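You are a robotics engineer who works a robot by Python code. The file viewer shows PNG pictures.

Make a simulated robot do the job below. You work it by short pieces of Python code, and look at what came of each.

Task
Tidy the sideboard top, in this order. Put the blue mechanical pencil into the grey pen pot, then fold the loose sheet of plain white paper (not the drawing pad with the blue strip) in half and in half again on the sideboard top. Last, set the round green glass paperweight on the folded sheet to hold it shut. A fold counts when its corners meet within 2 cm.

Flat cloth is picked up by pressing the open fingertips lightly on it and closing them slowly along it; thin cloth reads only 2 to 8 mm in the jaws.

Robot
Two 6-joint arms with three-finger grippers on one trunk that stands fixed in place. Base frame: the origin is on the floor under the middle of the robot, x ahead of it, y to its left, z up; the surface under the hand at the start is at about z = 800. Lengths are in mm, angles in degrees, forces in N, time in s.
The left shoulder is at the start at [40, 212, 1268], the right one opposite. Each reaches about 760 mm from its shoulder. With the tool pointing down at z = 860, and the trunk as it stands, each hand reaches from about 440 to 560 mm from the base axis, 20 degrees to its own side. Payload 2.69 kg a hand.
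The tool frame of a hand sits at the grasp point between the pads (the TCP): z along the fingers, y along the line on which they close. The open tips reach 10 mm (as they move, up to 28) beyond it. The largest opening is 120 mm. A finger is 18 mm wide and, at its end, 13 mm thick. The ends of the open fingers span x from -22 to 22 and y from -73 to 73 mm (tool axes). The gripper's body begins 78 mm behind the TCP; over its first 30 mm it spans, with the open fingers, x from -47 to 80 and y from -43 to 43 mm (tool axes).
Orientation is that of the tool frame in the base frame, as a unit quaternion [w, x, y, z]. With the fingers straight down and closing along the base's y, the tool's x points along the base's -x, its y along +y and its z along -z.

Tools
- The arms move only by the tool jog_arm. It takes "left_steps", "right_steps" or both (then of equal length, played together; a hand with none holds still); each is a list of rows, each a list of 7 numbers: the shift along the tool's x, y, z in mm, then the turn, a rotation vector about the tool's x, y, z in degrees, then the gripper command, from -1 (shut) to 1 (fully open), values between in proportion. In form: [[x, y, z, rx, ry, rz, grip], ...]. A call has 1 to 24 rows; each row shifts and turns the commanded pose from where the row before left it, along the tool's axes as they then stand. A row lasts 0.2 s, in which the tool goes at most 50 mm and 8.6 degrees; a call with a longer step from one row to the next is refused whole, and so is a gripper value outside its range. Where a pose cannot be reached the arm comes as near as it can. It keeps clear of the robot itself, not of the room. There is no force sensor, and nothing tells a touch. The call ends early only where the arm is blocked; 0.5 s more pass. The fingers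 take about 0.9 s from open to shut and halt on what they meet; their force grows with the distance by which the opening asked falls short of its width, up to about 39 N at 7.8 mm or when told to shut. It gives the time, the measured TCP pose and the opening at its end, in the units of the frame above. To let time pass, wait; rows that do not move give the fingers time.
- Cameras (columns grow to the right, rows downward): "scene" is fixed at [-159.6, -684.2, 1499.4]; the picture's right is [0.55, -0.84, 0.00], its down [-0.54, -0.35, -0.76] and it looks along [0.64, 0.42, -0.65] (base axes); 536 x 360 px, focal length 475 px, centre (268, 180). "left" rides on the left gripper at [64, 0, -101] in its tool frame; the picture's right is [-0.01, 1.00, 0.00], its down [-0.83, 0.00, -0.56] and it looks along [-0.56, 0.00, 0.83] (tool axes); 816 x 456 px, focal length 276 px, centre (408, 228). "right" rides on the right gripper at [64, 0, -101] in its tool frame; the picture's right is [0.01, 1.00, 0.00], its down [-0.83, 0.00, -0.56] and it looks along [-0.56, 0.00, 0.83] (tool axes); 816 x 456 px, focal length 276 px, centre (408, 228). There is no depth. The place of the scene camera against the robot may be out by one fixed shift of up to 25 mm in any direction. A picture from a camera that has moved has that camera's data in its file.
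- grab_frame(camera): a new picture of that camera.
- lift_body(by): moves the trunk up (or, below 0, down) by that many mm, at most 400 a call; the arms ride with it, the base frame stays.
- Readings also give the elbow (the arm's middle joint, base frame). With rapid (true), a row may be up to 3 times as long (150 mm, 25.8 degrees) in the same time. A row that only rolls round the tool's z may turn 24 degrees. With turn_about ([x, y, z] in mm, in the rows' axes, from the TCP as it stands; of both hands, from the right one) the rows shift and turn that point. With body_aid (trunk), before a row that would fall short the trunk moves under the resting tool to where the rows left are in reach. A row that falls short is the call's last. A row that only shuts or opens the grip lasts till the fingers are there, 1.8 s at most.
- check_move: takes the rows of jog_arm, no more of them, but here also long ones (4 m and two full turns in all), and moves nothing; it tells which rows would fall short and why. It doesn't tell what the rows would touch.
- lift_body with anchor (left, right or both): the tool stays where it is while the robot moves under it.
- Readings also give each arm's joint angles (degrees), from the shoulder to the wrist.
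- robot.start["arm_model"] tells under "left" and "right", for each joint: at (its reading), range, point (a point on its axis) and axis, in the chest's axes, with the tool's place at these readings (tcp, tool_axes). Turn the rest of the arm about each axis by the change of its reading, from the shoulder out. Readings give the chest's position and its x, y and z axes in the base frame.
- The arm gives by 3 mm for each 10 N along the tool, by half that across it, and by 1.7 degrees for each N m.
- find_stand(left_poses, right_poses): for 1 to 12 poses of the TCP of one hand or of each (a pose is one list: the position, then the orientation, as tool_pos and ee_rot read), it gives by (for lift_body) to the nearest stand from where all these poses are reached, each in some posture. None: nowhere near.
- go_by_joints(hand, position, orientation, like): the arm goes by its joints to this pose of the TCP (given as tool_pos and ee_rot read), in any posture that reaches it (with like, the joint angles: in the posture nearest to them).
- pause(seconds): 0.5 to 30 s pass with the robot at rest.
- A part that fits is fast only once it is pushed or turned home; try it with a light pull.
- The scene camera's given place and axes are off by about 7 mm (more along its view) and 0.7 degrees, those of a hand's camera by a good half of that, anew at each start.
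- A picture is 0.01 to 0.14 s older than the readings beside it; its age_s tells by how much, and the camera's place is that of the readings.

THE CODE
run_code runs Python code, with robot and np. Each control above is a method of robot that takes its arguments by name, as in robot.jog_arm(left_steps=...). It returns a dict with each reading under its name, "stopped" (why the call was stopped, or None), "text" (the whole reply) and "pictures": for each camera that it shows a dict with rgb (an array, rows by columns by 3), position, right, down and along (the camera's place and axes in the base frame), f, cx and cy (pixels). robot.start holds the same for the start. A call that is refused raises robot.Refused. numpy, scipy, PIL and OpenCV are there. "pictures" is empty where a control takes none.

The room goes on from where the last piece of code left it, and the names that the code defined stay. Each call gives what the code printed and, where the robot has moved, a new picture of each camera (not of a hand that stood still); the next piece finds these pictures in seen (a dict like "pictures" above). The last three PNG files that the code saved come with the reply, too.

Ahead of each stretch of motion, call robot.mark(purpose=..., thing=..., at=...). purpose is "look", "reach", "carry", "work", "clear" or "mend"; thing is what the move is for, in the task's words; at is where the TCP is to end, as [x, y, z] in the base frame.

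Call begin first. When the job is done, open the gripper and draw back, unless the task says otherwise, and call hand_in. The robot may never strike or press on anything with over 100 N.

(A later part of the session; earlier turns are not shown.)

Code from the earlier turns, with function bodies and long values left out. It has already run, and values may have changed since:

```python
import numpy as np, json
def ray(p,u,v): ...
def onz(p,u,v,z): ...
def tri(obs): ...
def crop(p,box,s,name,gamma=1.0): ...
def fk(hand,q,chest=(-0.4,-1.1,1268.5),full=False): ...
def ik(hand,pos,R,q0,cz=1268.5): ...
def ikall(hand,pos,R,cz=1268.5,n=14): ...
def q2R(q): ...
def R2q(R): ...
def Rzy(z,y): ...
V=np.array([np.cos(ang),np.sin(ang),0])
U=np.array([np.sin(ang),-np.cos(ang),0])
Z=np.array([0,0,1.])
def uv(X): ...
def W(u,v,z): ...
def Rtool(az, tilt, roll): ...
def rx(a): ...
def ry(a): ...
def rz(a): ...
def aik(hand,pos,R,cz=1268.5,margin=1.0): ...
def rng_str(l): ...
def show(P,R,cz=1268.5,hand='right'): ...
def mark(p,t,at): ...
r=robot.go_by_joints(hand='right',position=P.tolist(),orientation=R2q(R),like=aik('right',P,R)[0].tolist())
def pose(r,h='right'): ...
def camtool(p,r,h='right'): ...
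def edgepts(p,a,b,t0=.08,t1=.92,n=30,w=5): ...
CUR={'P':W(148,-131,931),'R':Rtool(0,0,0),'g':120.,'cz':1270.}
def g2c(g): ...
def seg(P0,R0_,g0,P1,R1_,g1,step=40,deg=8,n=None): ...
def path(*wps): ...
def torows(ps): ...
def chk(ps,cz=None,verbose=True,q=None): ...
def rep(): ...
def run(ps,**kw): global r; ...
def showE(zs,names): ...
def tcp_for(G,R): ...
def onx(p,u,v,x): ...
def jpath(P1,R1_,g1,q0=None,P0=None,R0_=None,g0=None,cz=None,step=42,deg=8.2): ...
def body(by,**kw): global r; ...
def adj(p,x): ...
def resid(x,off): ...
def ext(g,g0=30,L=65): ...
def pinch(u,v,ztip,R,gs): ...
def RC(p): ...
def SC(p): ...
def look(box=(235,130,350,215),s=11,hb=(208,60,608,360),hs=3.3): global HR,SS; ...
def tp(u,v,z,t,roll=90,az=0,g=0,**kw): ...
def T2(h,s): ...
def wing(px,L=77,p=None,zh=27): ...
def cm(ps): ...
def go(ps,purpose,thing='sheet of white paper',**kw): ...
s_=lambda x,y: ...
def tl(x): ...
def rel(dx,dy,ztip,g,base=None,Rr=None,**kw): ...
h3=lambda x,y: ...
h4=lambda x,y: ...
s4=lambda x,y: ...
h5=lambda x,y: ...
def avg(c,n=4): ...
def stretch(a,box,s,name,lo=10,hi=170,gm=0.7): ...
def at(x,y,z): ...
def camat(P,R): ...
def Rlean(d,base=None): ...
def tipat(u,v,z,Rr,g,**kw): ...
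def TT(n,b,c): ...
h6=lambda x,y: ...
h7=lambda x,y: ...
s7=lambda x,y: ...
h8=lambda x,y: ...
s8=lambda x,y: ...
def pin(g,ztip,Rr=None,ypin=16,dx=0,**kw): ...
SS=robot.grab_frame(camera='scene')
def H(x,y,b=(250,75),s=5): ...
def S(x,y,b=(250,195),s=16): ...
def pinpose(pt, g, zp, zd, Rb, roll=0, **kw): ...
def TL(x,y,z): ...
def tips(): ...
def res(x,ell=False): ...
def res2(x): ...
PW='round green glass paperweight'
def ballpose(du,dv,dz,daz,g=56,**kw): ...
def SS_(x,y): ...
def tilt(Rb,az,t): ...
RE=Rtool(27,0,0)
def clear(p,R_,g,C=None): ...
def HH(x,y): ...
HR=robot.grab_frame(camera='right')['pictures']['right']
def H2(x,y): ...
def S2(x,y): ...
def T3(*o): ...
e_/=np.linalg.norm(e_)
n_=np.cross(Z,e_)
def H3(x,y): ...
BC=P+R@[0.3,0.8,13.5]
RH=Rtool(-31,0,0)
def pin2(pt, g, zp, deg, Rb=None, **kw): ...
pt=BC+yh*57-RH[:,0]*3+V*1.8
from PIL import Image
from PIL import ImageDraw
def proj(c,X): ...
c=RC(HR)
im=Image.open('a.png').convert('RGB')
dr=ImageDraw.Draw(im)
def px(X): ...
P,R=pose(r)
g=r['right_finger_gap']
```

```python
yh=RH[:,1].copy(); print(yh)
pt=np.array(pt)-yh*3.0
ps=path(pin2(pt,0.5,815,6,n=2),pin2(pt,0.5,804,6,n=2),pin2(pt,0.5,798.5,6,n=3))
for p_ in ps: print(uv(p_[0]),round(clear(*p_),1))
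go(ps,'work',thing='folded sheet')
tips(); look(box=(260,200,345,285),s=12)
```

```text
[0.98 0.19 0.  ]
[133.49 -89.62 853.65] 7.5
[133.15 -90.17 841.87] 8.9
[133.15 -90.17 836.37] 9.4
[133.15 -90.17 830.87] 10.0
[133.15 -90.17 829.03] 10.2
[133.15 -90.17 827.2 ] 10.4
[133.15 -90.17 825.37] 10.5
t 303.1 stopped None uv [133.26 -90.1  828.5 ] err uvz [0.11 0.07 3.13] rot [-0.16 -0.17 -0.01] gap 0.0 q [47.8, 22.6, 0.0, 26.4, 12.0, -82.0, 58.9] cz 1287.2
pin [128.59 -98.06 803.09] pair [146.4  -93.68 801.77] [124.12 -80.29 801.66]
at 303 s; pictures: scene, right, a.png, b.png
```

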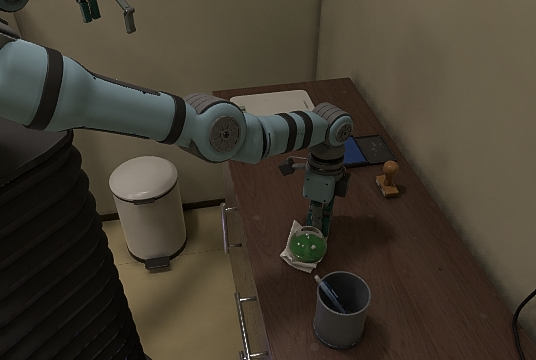

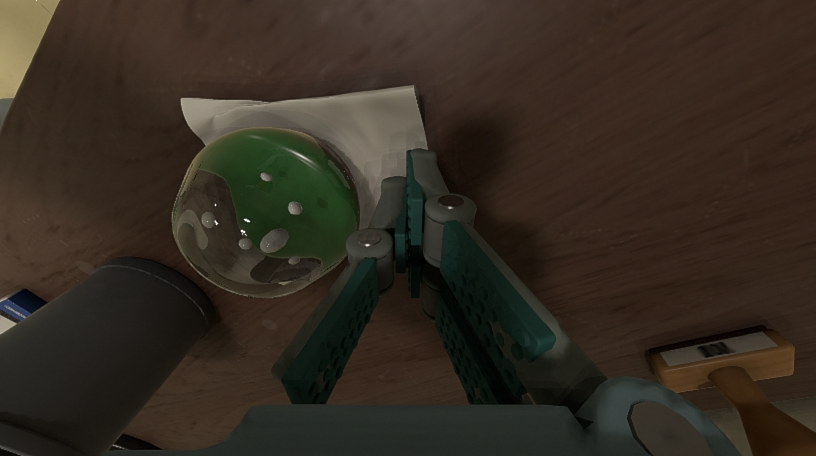

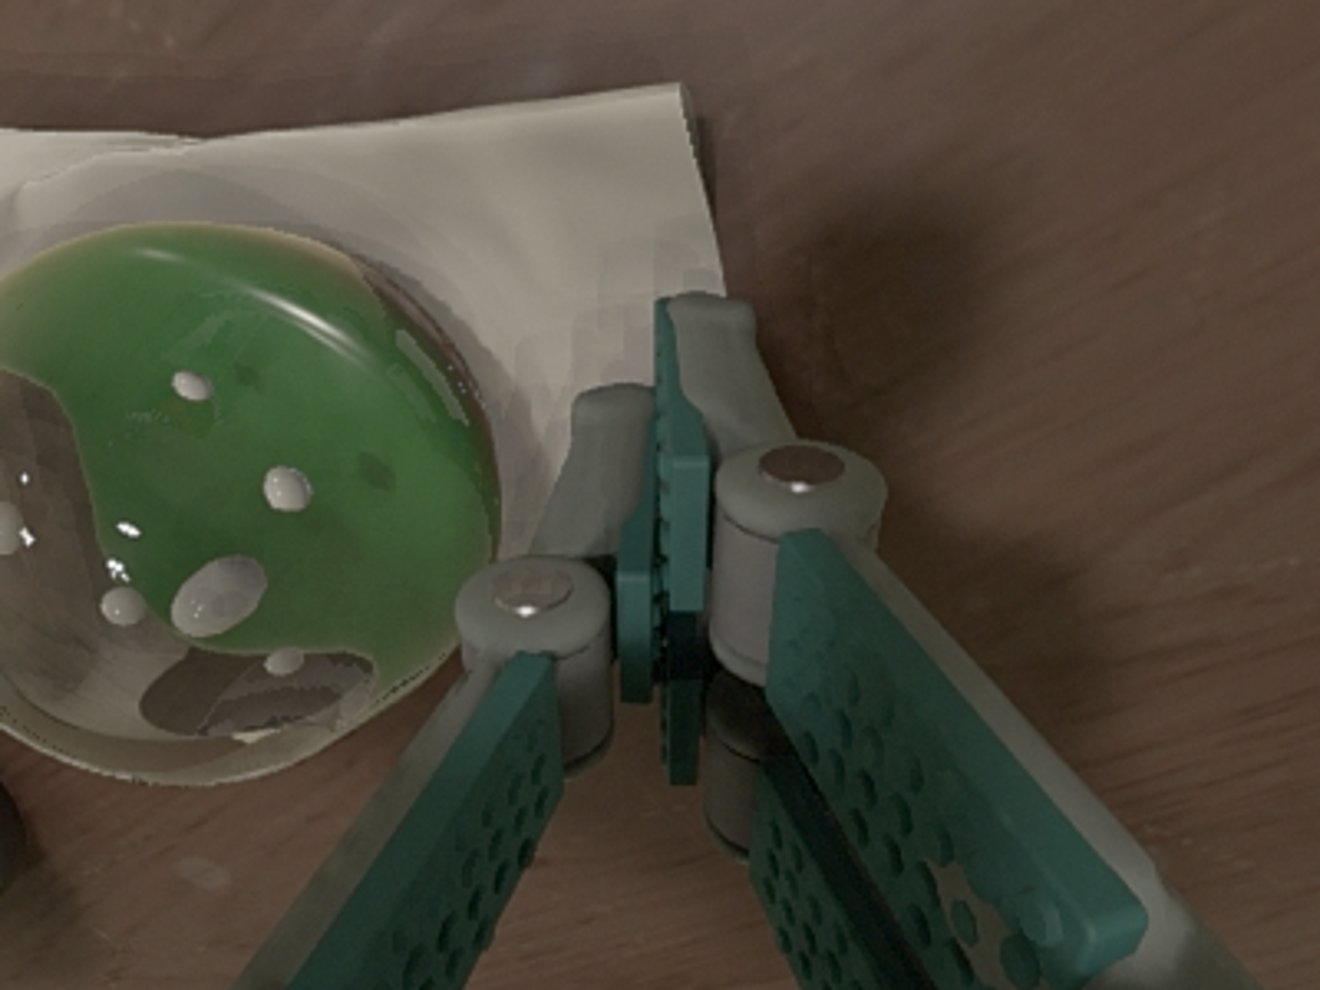

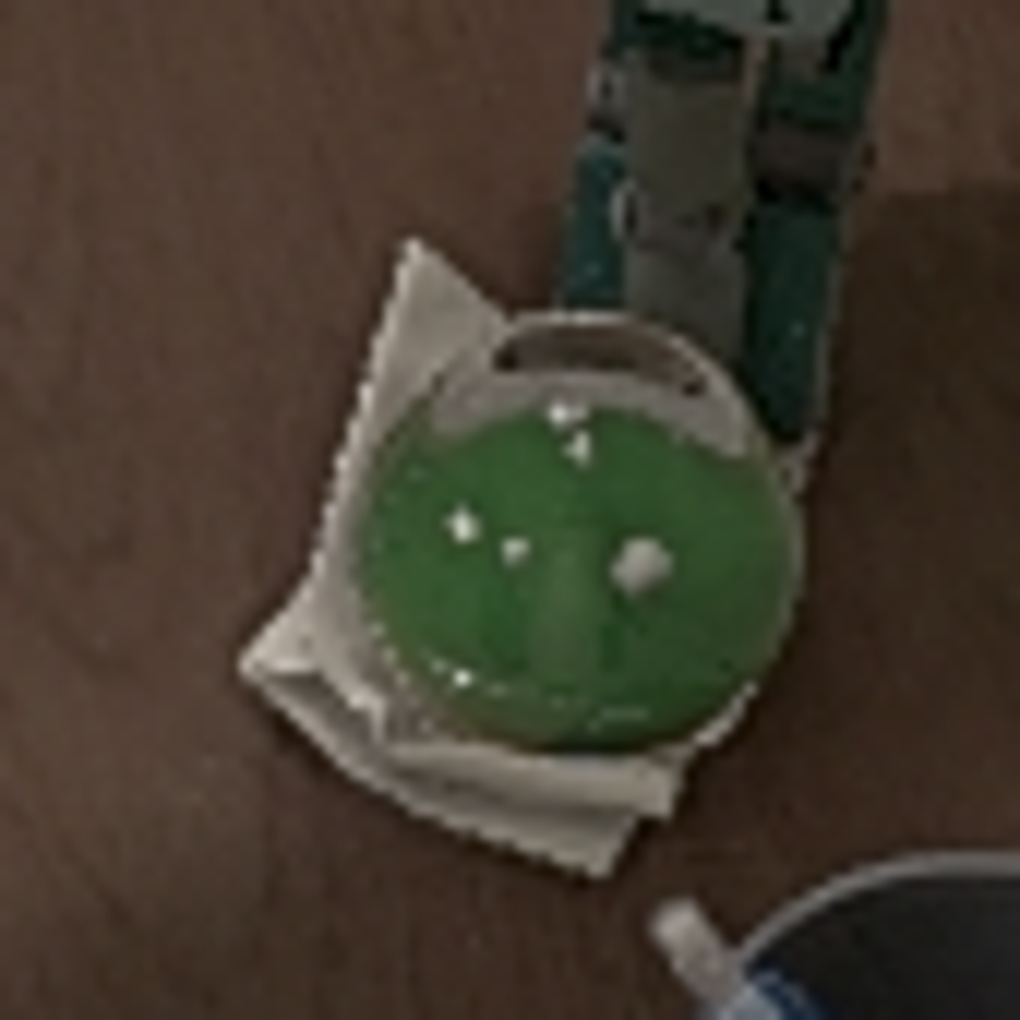

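```python
SS0=SS; HR0=HR
ps=[]
for g_ in (4.5,8.5,12.5):
    q=pin2(pt,g_,798.5,6.5); ps+=[q[:3],q[:3]]
go(ps,'work',thing=PW)
tips(); look(box=(260,200,345,285),s=12,hb=(128,60,528,360))
```

```text
t 304.5 stopped None uv [130.36 -94.22 829.2 ] err uvz [0.09 0.76 2.02] rot [0.09 0.02 0.3 ] gap 11.9 q [45.8, 23.1, 0.0, 30.5, 12.9, -84.7, 59.2] cz 1287.2
pin [ 122.45 -107.47  803.4 ] pair [146.26 -92.83 800.6 ] [123.91 -79.56 800.63]
at 304 s; pictures: scene, right, a.png, b.png
```

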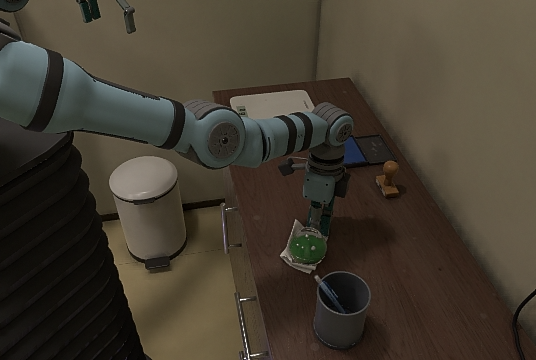

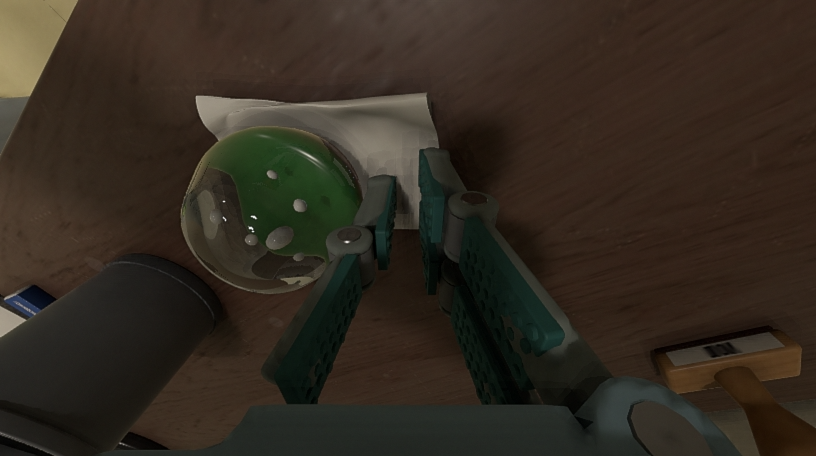

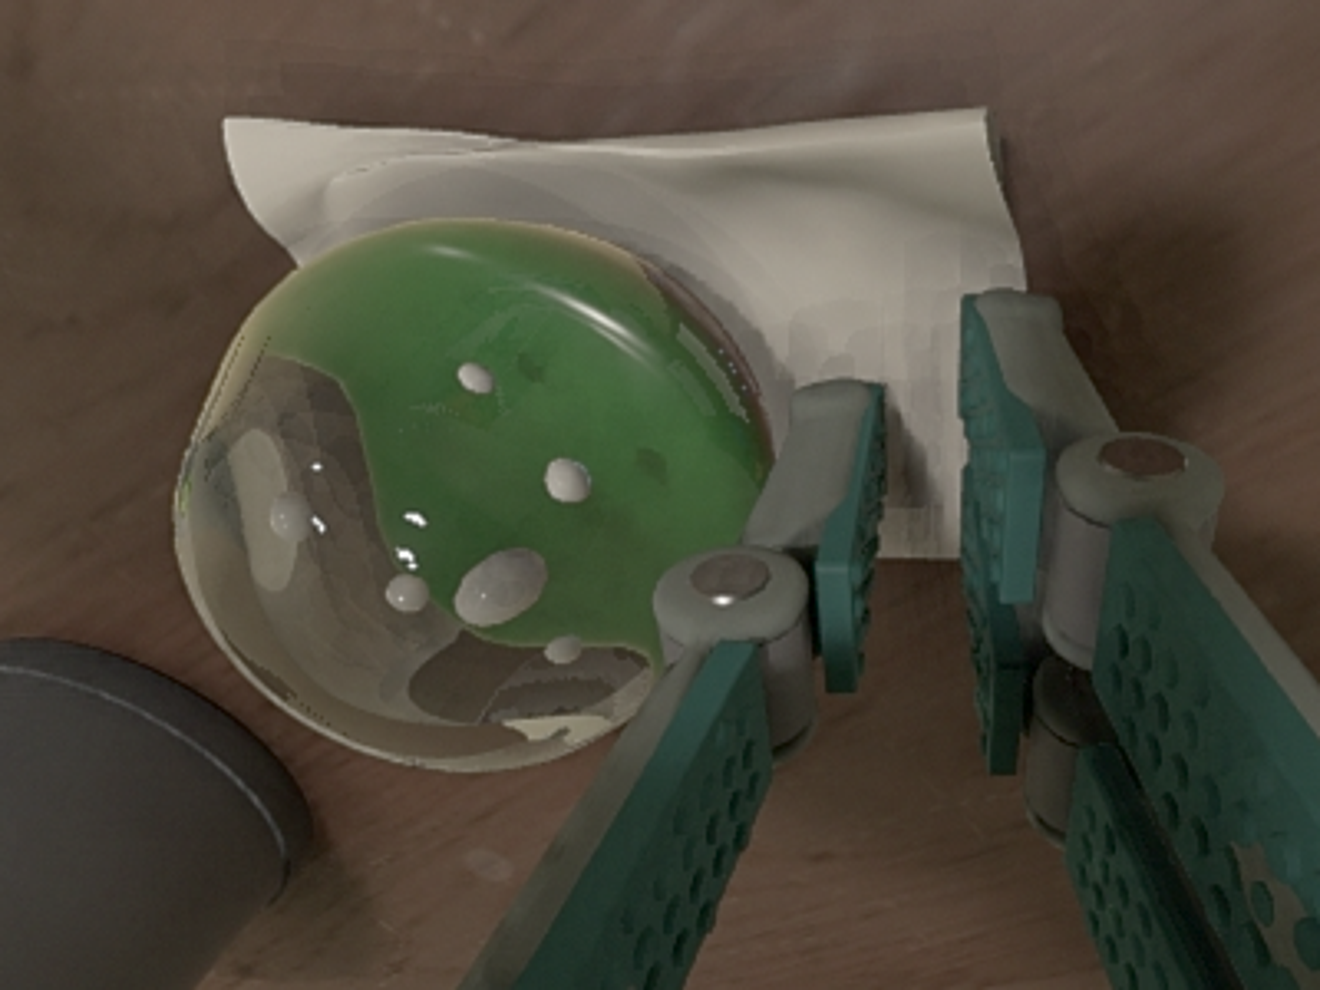

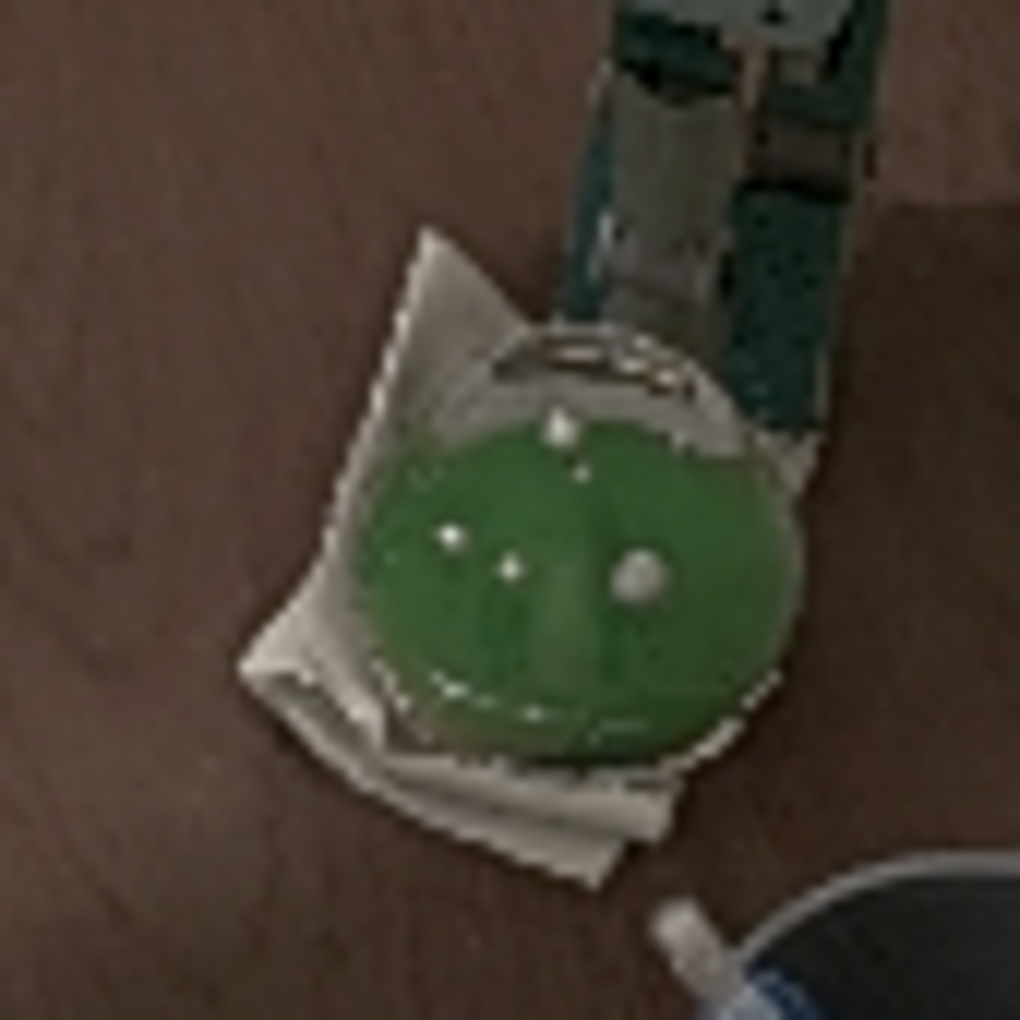

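```python
SS1=SS; HR1=HR
ps=[]
for g_ in (16,19.5):
    q=pin2(pt,g_,798.0,6.5); ps+=[q[:3],q[:3]]
go(ps,'work',thing=PW)
tips(); look(box=(260,200,345,285),s=12,hb=(128,60,528,360))
```

```text
t 305.5 stopped None uv [129.49 -99.22 830.8 ] err uvz [ 0.99 -1.29  3.35] rot [-0.1  -0.25  0.15] gap 18.3 q [44.1, 23.4, 0.0, 33.8, 13.3, -86.3, 59.7] cz 1287.2
pin [ 120.02 -115.31  805.  ] pair [147.14 -95.28 801.54] [124.82 -81.95 801.42]
at 306 s; pictures: scene, right, a.png, b.png
```

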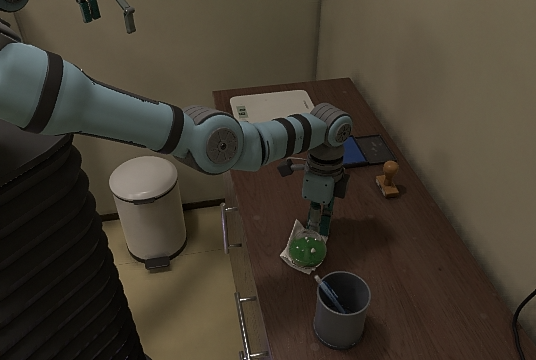

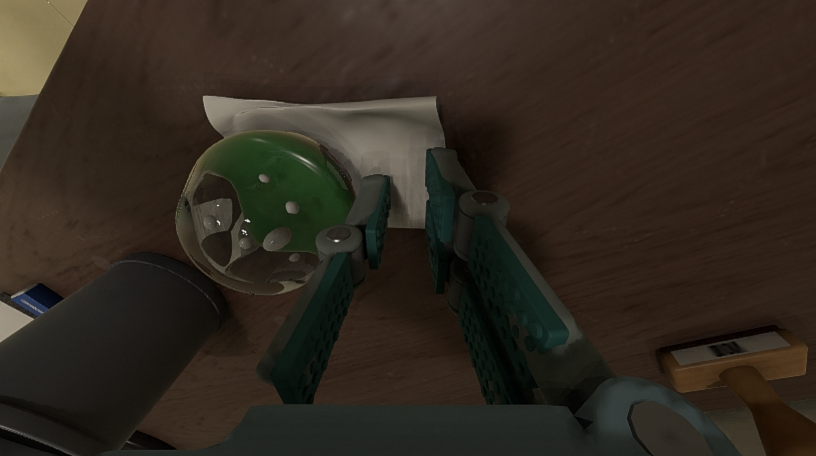

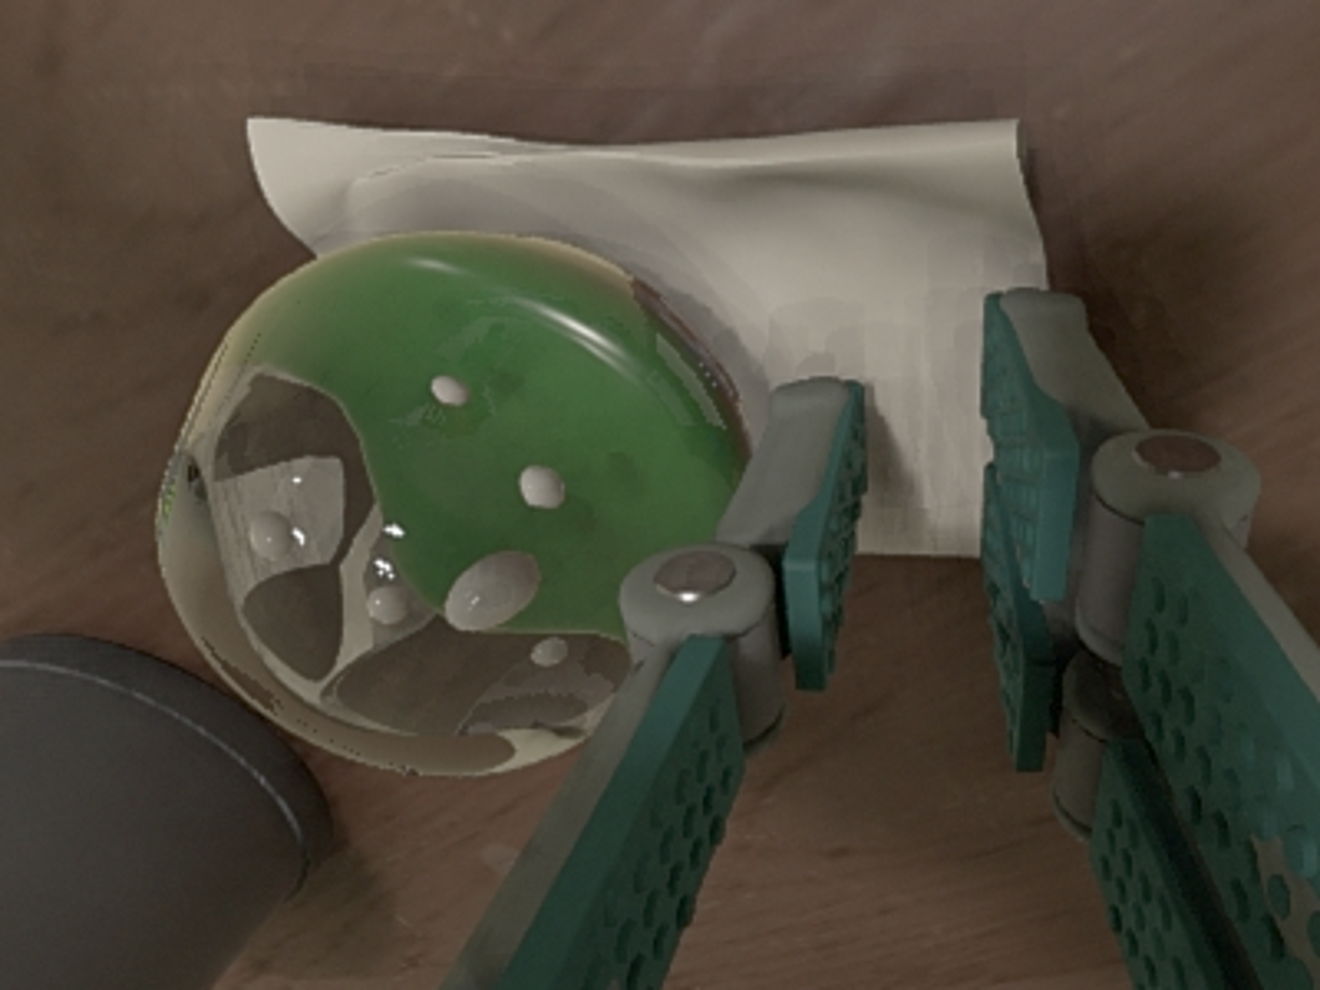

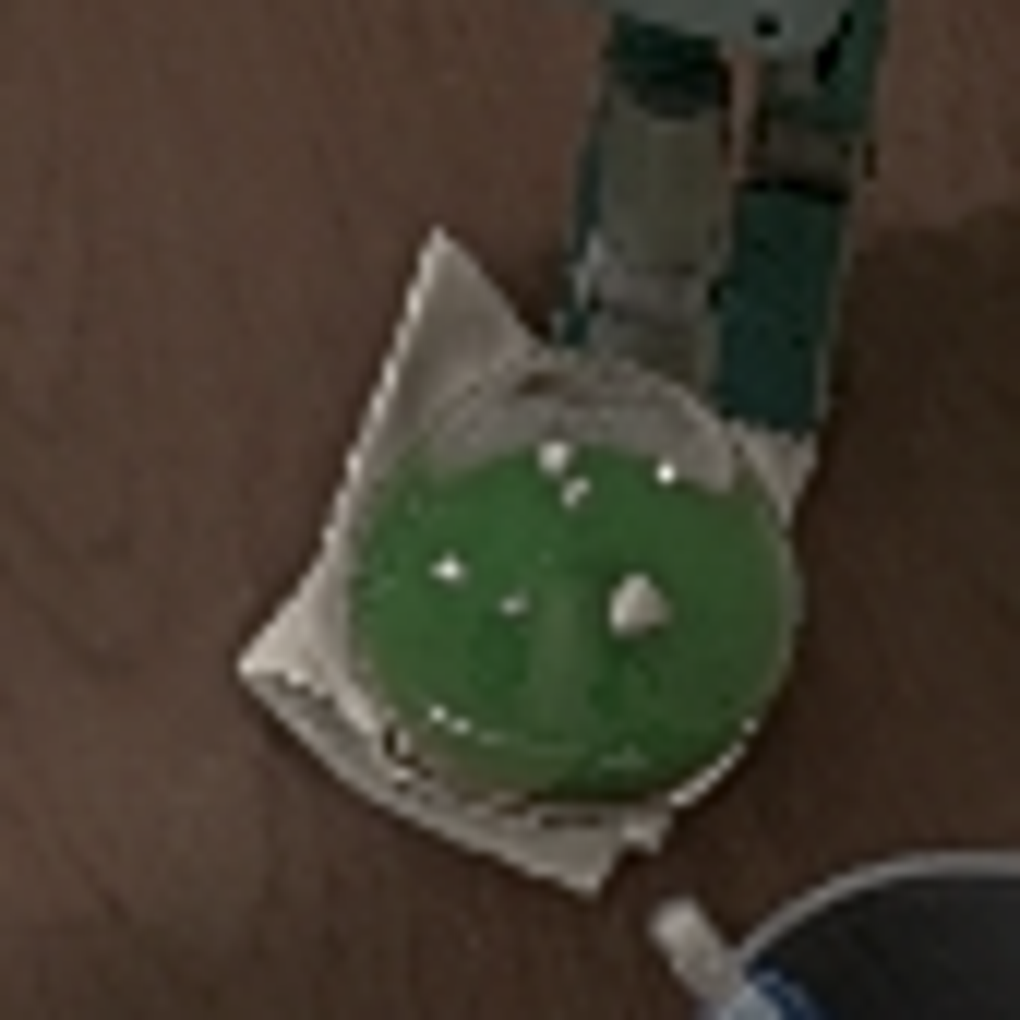

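```python
A2=avg('scene',12) if True else None
```

```text
at 306 s; pictures: none, as the robot has not moved
```

```python
stretch(A2,(275,245,330,282),22,'a.png')
stretch(SS0['rgb'].astype(float),(275,245,330,282),22,'b.png')
```

```text
at 306 s; pictures: a.png, b.png
```

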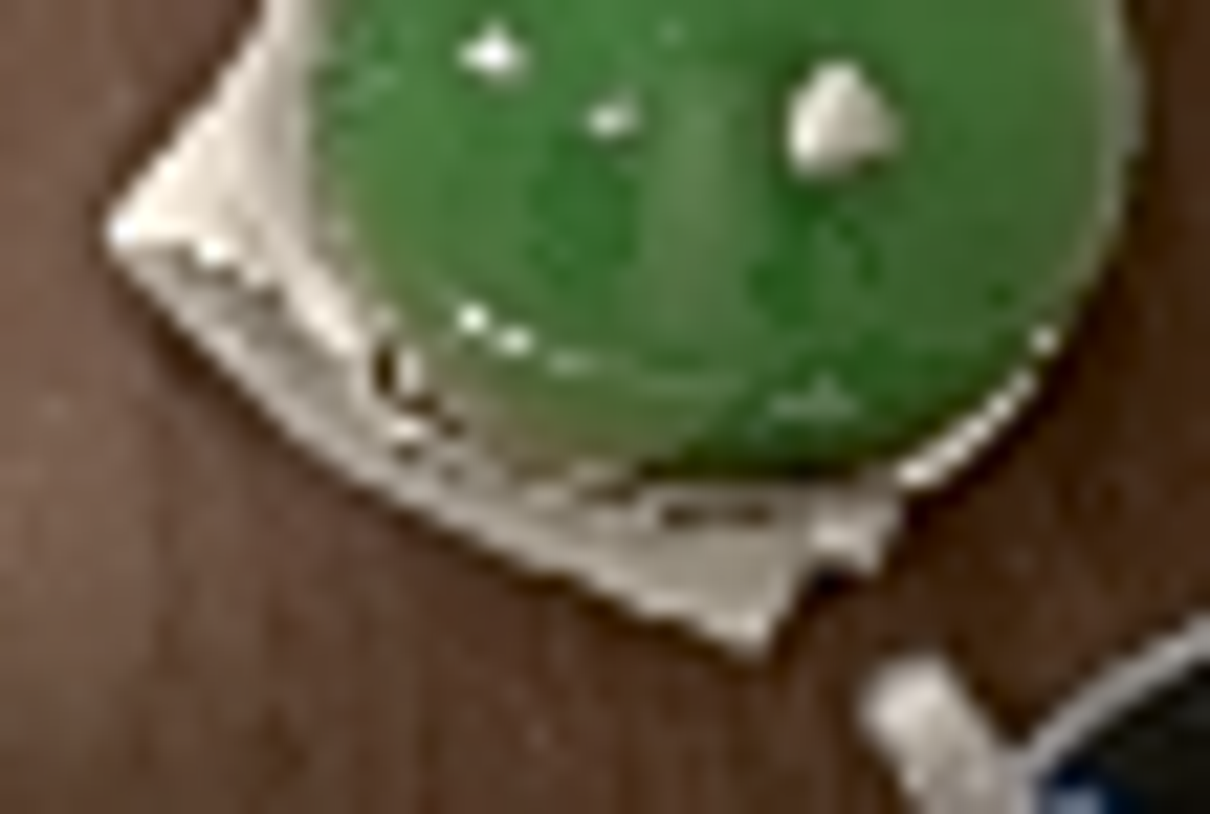

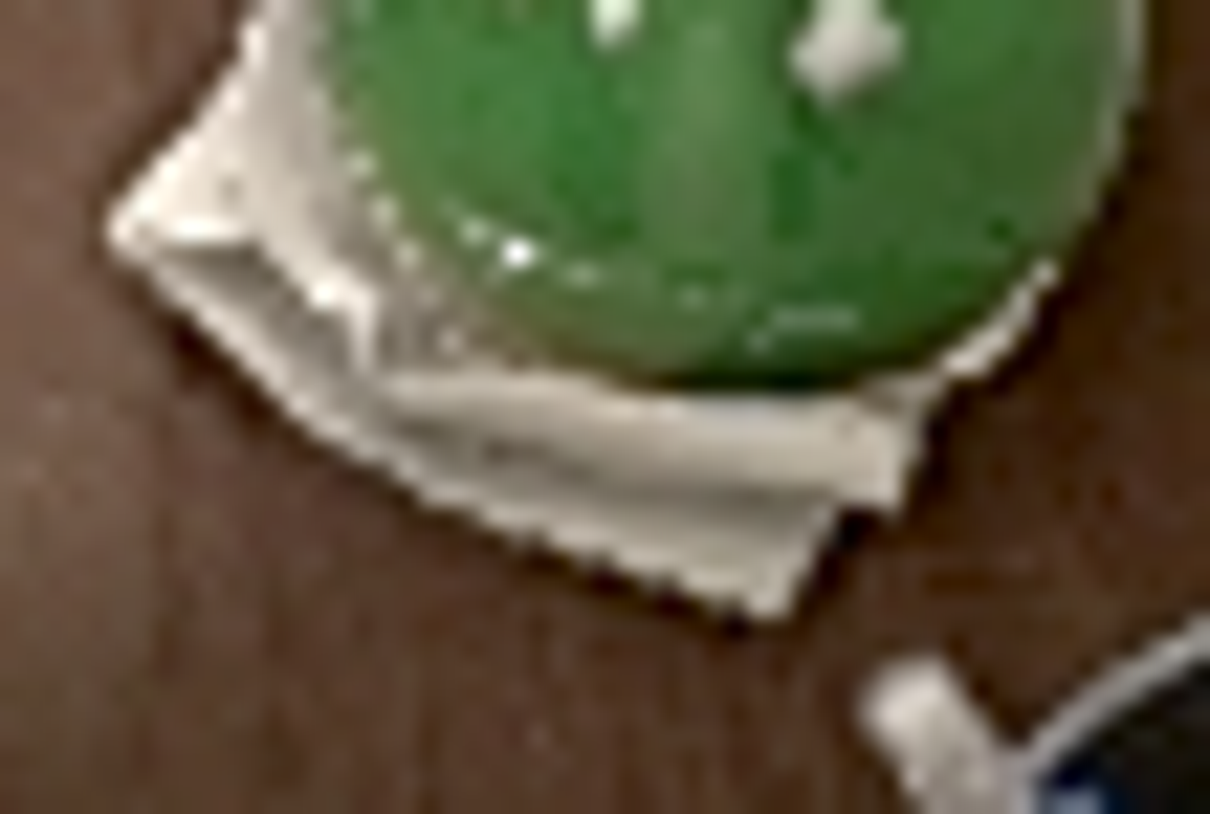

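```python
BC=BC-yh*9.5
q1=pin2(pt,15,798.3,6.5); q2=pin2(pt+yh*0.5,15,806,6.5,n=2); q3=pin2(pt+yh*3,15,875,6.5,n=3)
Po=np.array([BC[0],BC[1],902.])+U*10
ps=[q1[:3],q1[:3]]
ps+=seg(q1[0],q1[1],15,q2[0],q2[1],15,n=2)+seg(q2[0],q2[1],15,q3[0],q3[1],15,n=3)+seg(q3[0],q3[1],15,Po,RE,96)
for p_ in ps: print(uv(p_[0]),round(p_[2]),round(clear(*p_),1))
go(ps,'clear',thing='folded sheet')
look(box=(260,200,345,285),s=12,hb=(250,60,570,300),hs=4.5)
```

```text
[129.64 -96.03 827.27] 15 5.8
[129.64 -96.03 827.27] 15 5.8
[129.76 -95.81 831.12] 15 5.6
[129.89 -95.6  834.97] 15 5.4
[130.32 -94.89 857.97] 15 4.2
[130.75 -94.17 880.97] 15 12.4
[131.18 -93.46 903.97] 15 28.3
[ 128.11 -100.15  903.73] 25 20.3
[ 125.03 -106.84  903.48] 35 15.2
[ 121.96 -113.54  903.23] 45 14.0
[ 118.89 -120.23  902.99] 56 14.0
[ 115.81 -126.92  902.74] 66 17.0
[ 112.74 -133.62  902.49] 76 22.9
[ 109.66 -140.31  902.25] 86 30.6
[ 106.59 -147.    902.  ] 96 33.3
t 308.9 stopped None uv [ 106.87 -147.35  903.2 ] err uvz [ 0.29 -0.35  1.2 ] rot [0.18 0.14 0.38] gap 96.3 q [21.8, 38.5, 0.0, 81.0, 36.8, -104.6, 14.9] cz 1287.9
at 309 s; pictures: scene, right, a.png, b.png
```

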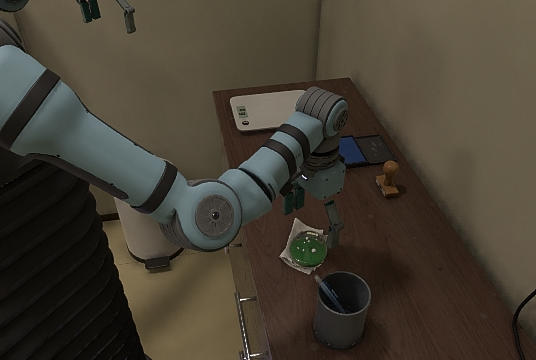

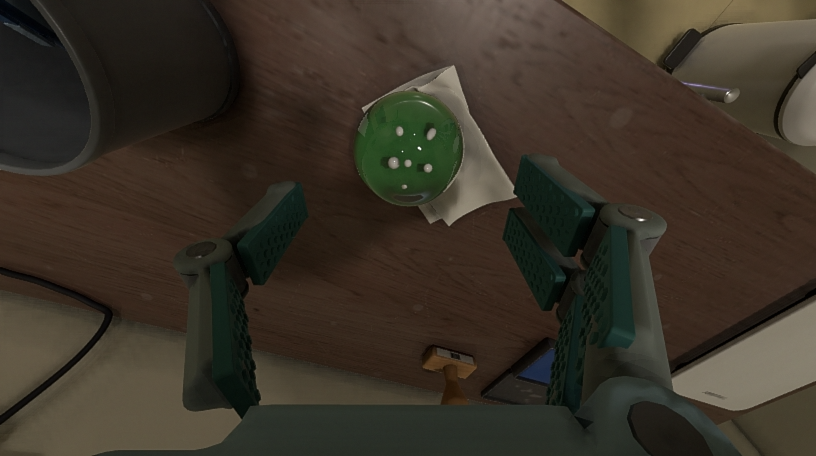

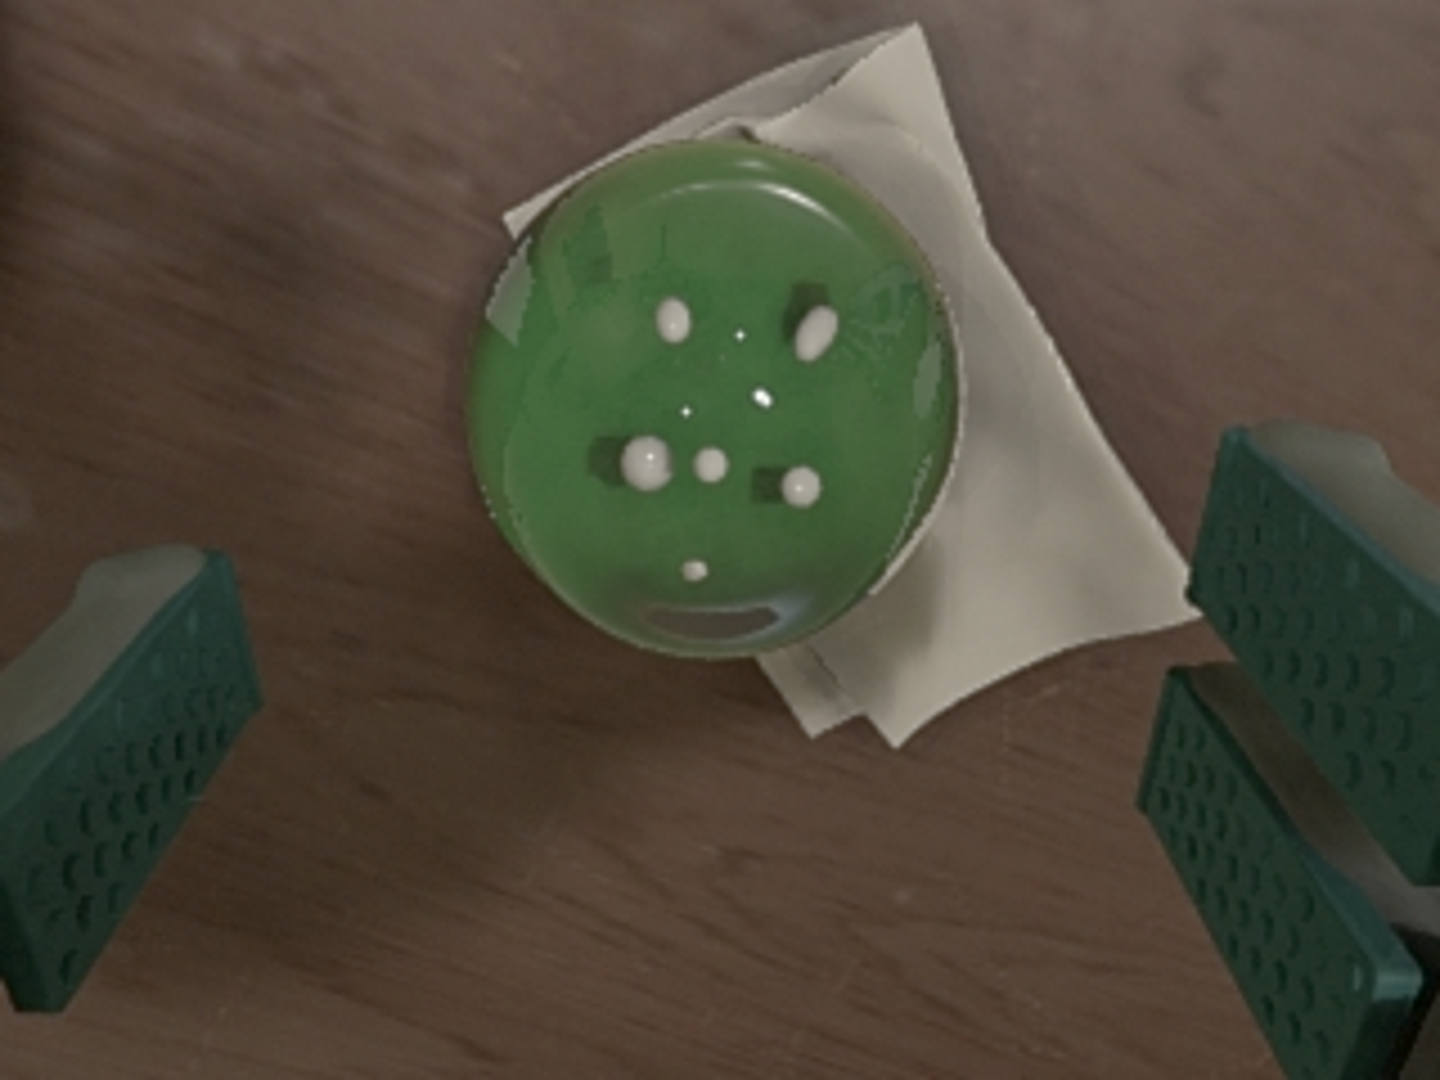

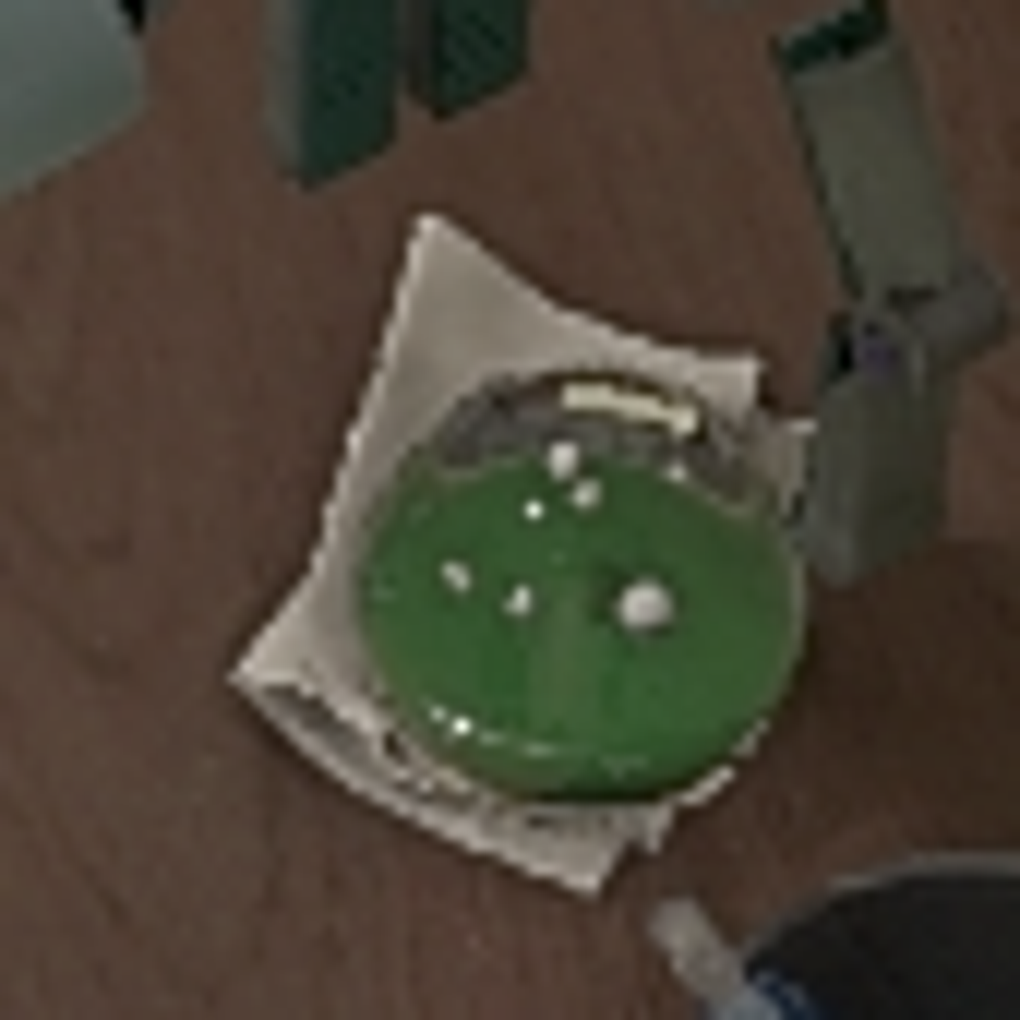

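```python
AH=avg('right',8); AS=avg('scene',10)
stretch(AH,(410,190,470,235),22,'a.png'); stretch(AS,(305,220,340,246),36,'b.png'); stretch(AH,(345,60,465,150),11,'c.png')
hb=dict(b=(250,60),s=4.5); sb=dict(b=(260,200),s=12)
L4,e4=T3((RC(HR),*H(896,749,**hb)),(SC(SS),*S(762,357,**sb)))
L2=onz(RC(HR),*H(813,738,**hb),801.5)
Bc,eb=T3((RC(HR),*H(502,215,**hb)),(SC(SS),*S(596,895,**sb)))
print(uv(L4),e4,uv(L2),uv(Bc),eb,np.linalg.norm(L4-L2),(L4-L2)@n_,(L4-L2)@e_)
print(proj(SC(SS),L2),S(822,422,**sb))
```

```text
[144.1  -90.3  815.13] [0.3 0.3] [155.71 -99.87 801.5 ] [  94.29 -188.3   806.96] [0.2 0.2] 20.303457649275934 14.990622915378072 1.293904376763187
[329.2 236.9] (328.0, 234.66666666666666)
at 309 s; pictures: a.png, b.png, c.png
```

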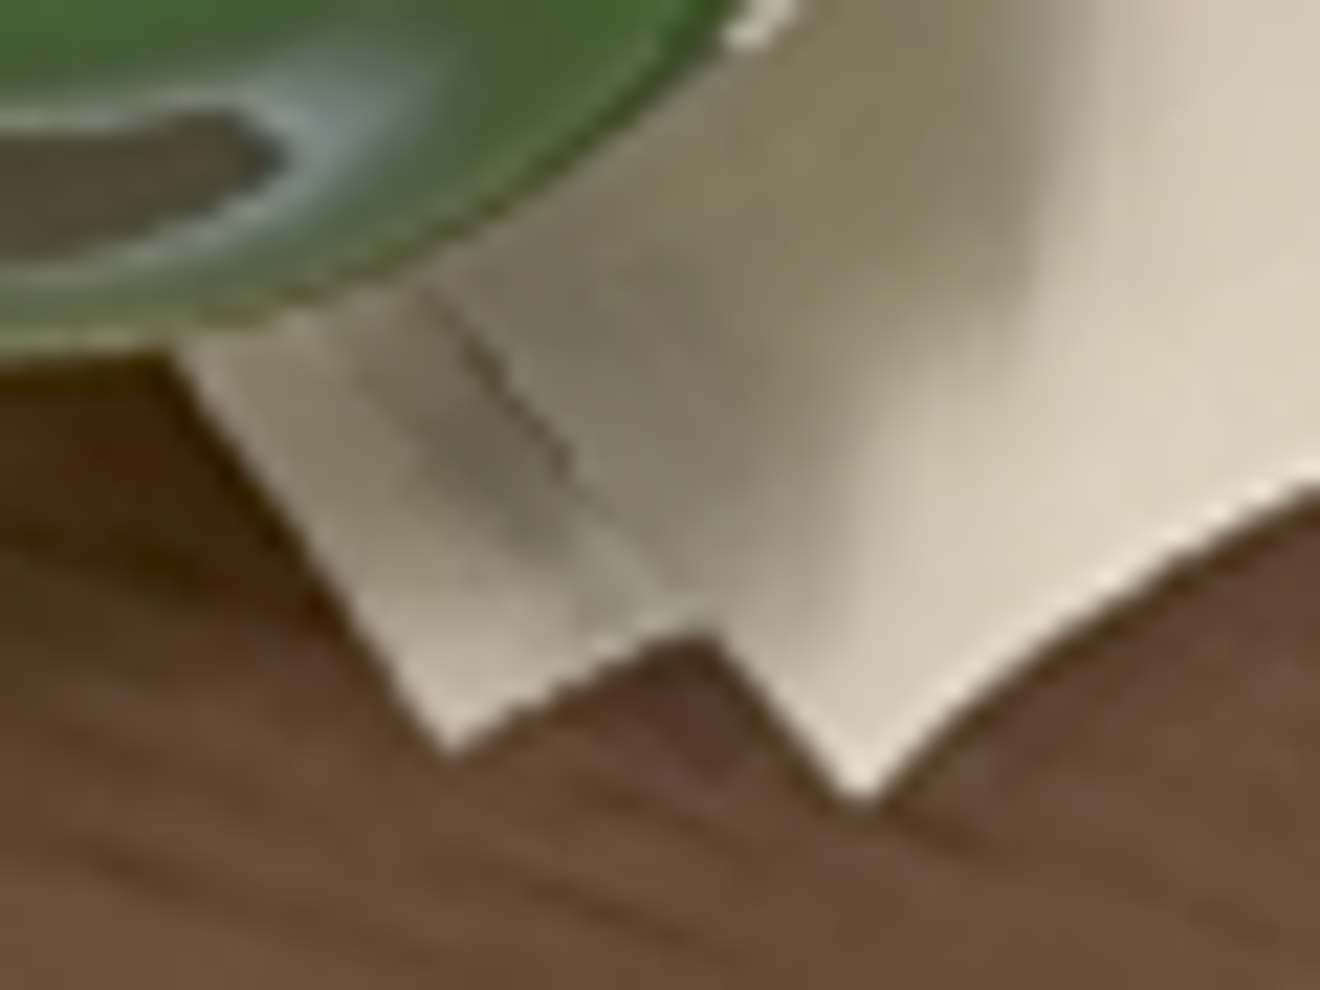

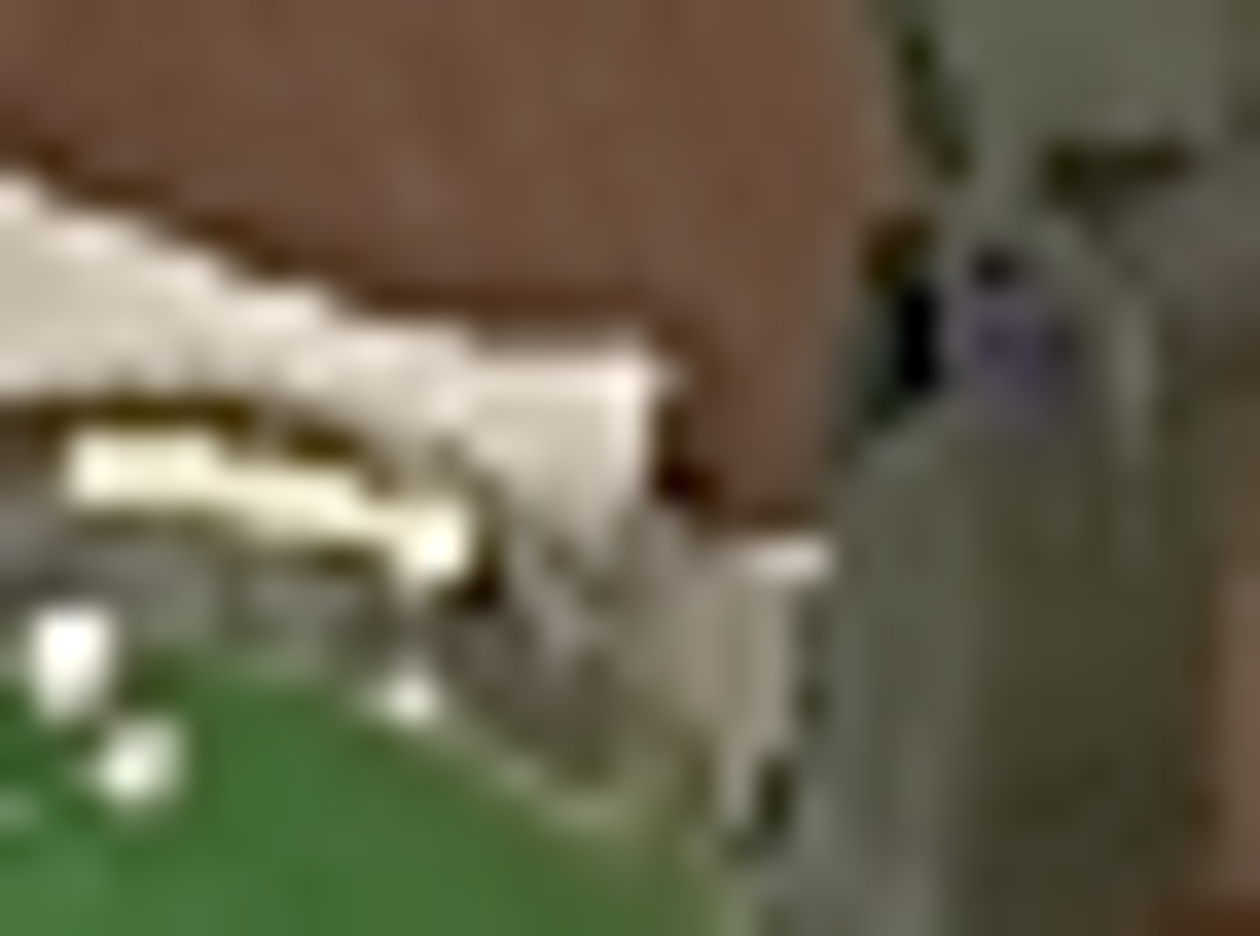

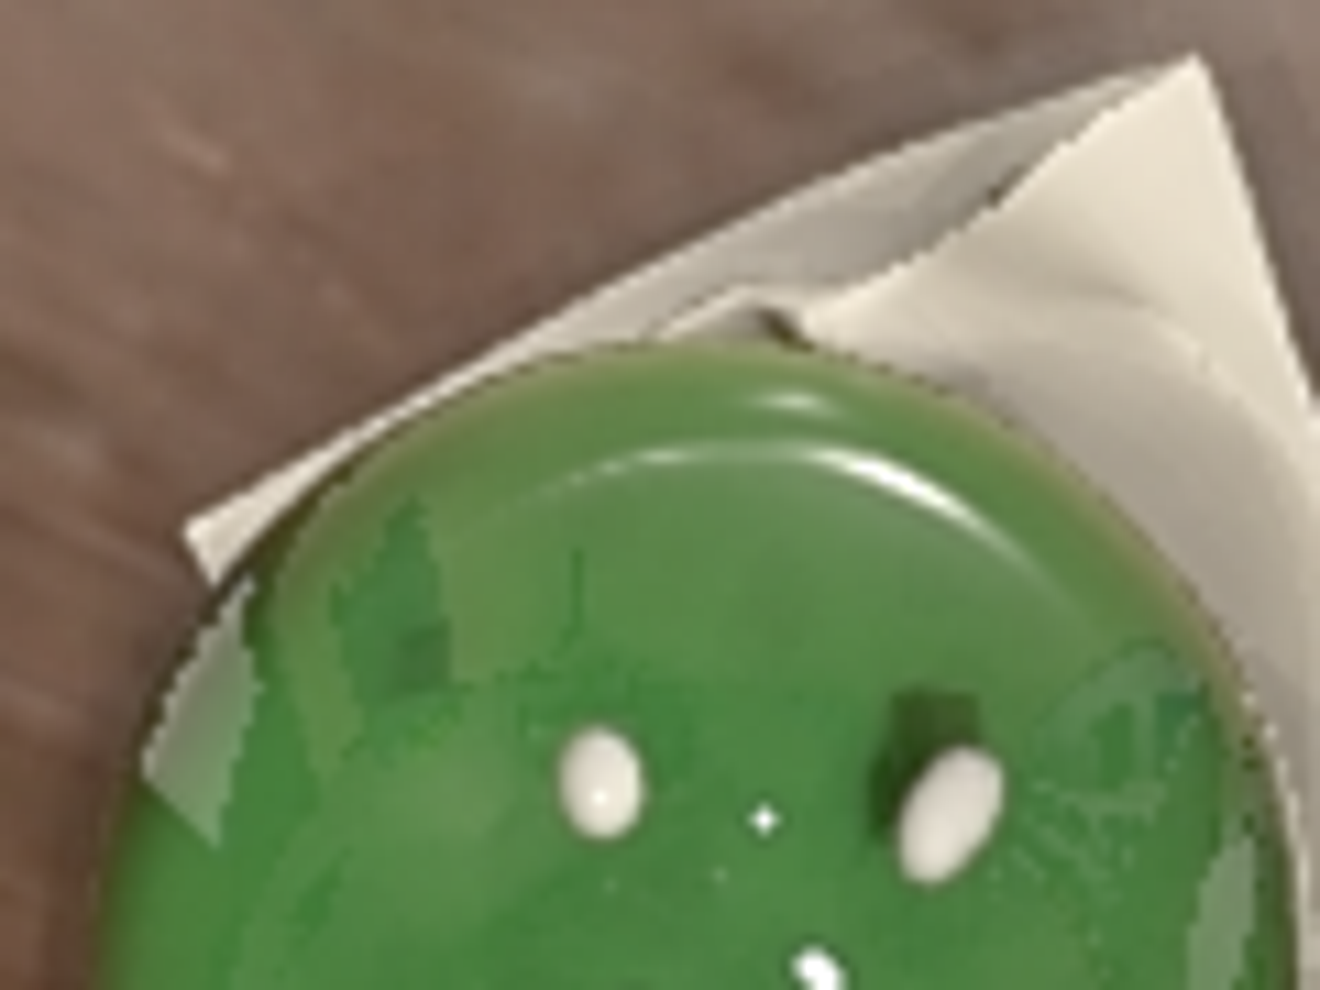

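```python
ha=dict(b=(410,190),s=22); sa=dict(b=(305,220),s=36)
L4,e4=T3((RC(HR),*H(862,815,**ha)),(SC(SS),*S(672,352,**sa)))
for sx,sy in ((835,545),(850,550),(870,555)):
    L2,e2=T3((RC(HR),*H(450,765,**ha)),(SC(SS),*S(sx,sy,**sa)))
    d=L4-L2; print(uv(L4),e4,uv(L2),e2,'gap',np.linalg.norm(d).round(1),(d@n_).round(1),(d@e_).round(1),d[2].round(1))
for z in (801,803,805,807,809):
    X=onz(RC(HR),*H(450,765,**ha),z); p=proj(SC(SS),X); print(z,((p[0]+.5-305)*36).round(),((p[1]+.5-220)*36).round(),np.linalg.norm(L4-X).round(1))
```

```text
[144.74 -89.72 814.49] [0.2 0.2] [ 150.37 -104.14  813.37] [0.1 0.1] gap 15.5 12.8 8.7 1.1
[144.74 -89.72 814.49] [0.2 0.2] [ 151.37 -103.46  811.89] [0.3 0.3] gap 15.5 13.2 7.6 2.6
[144.74 -89.72 814.49] [0.2 0.2] [ 152.65 -102.6   810.06] [0.6 0.6] gap 15.7 13.8 6.1 4.4
801 905.0 625.0 20.5
803 893.0 613.0 19.0
805 881.0 600.0 17.7
807 869.0 588.0 16.7
809 857.0 575.0 16.0
at 309 s; pictures: none, as the robot has not moved
```

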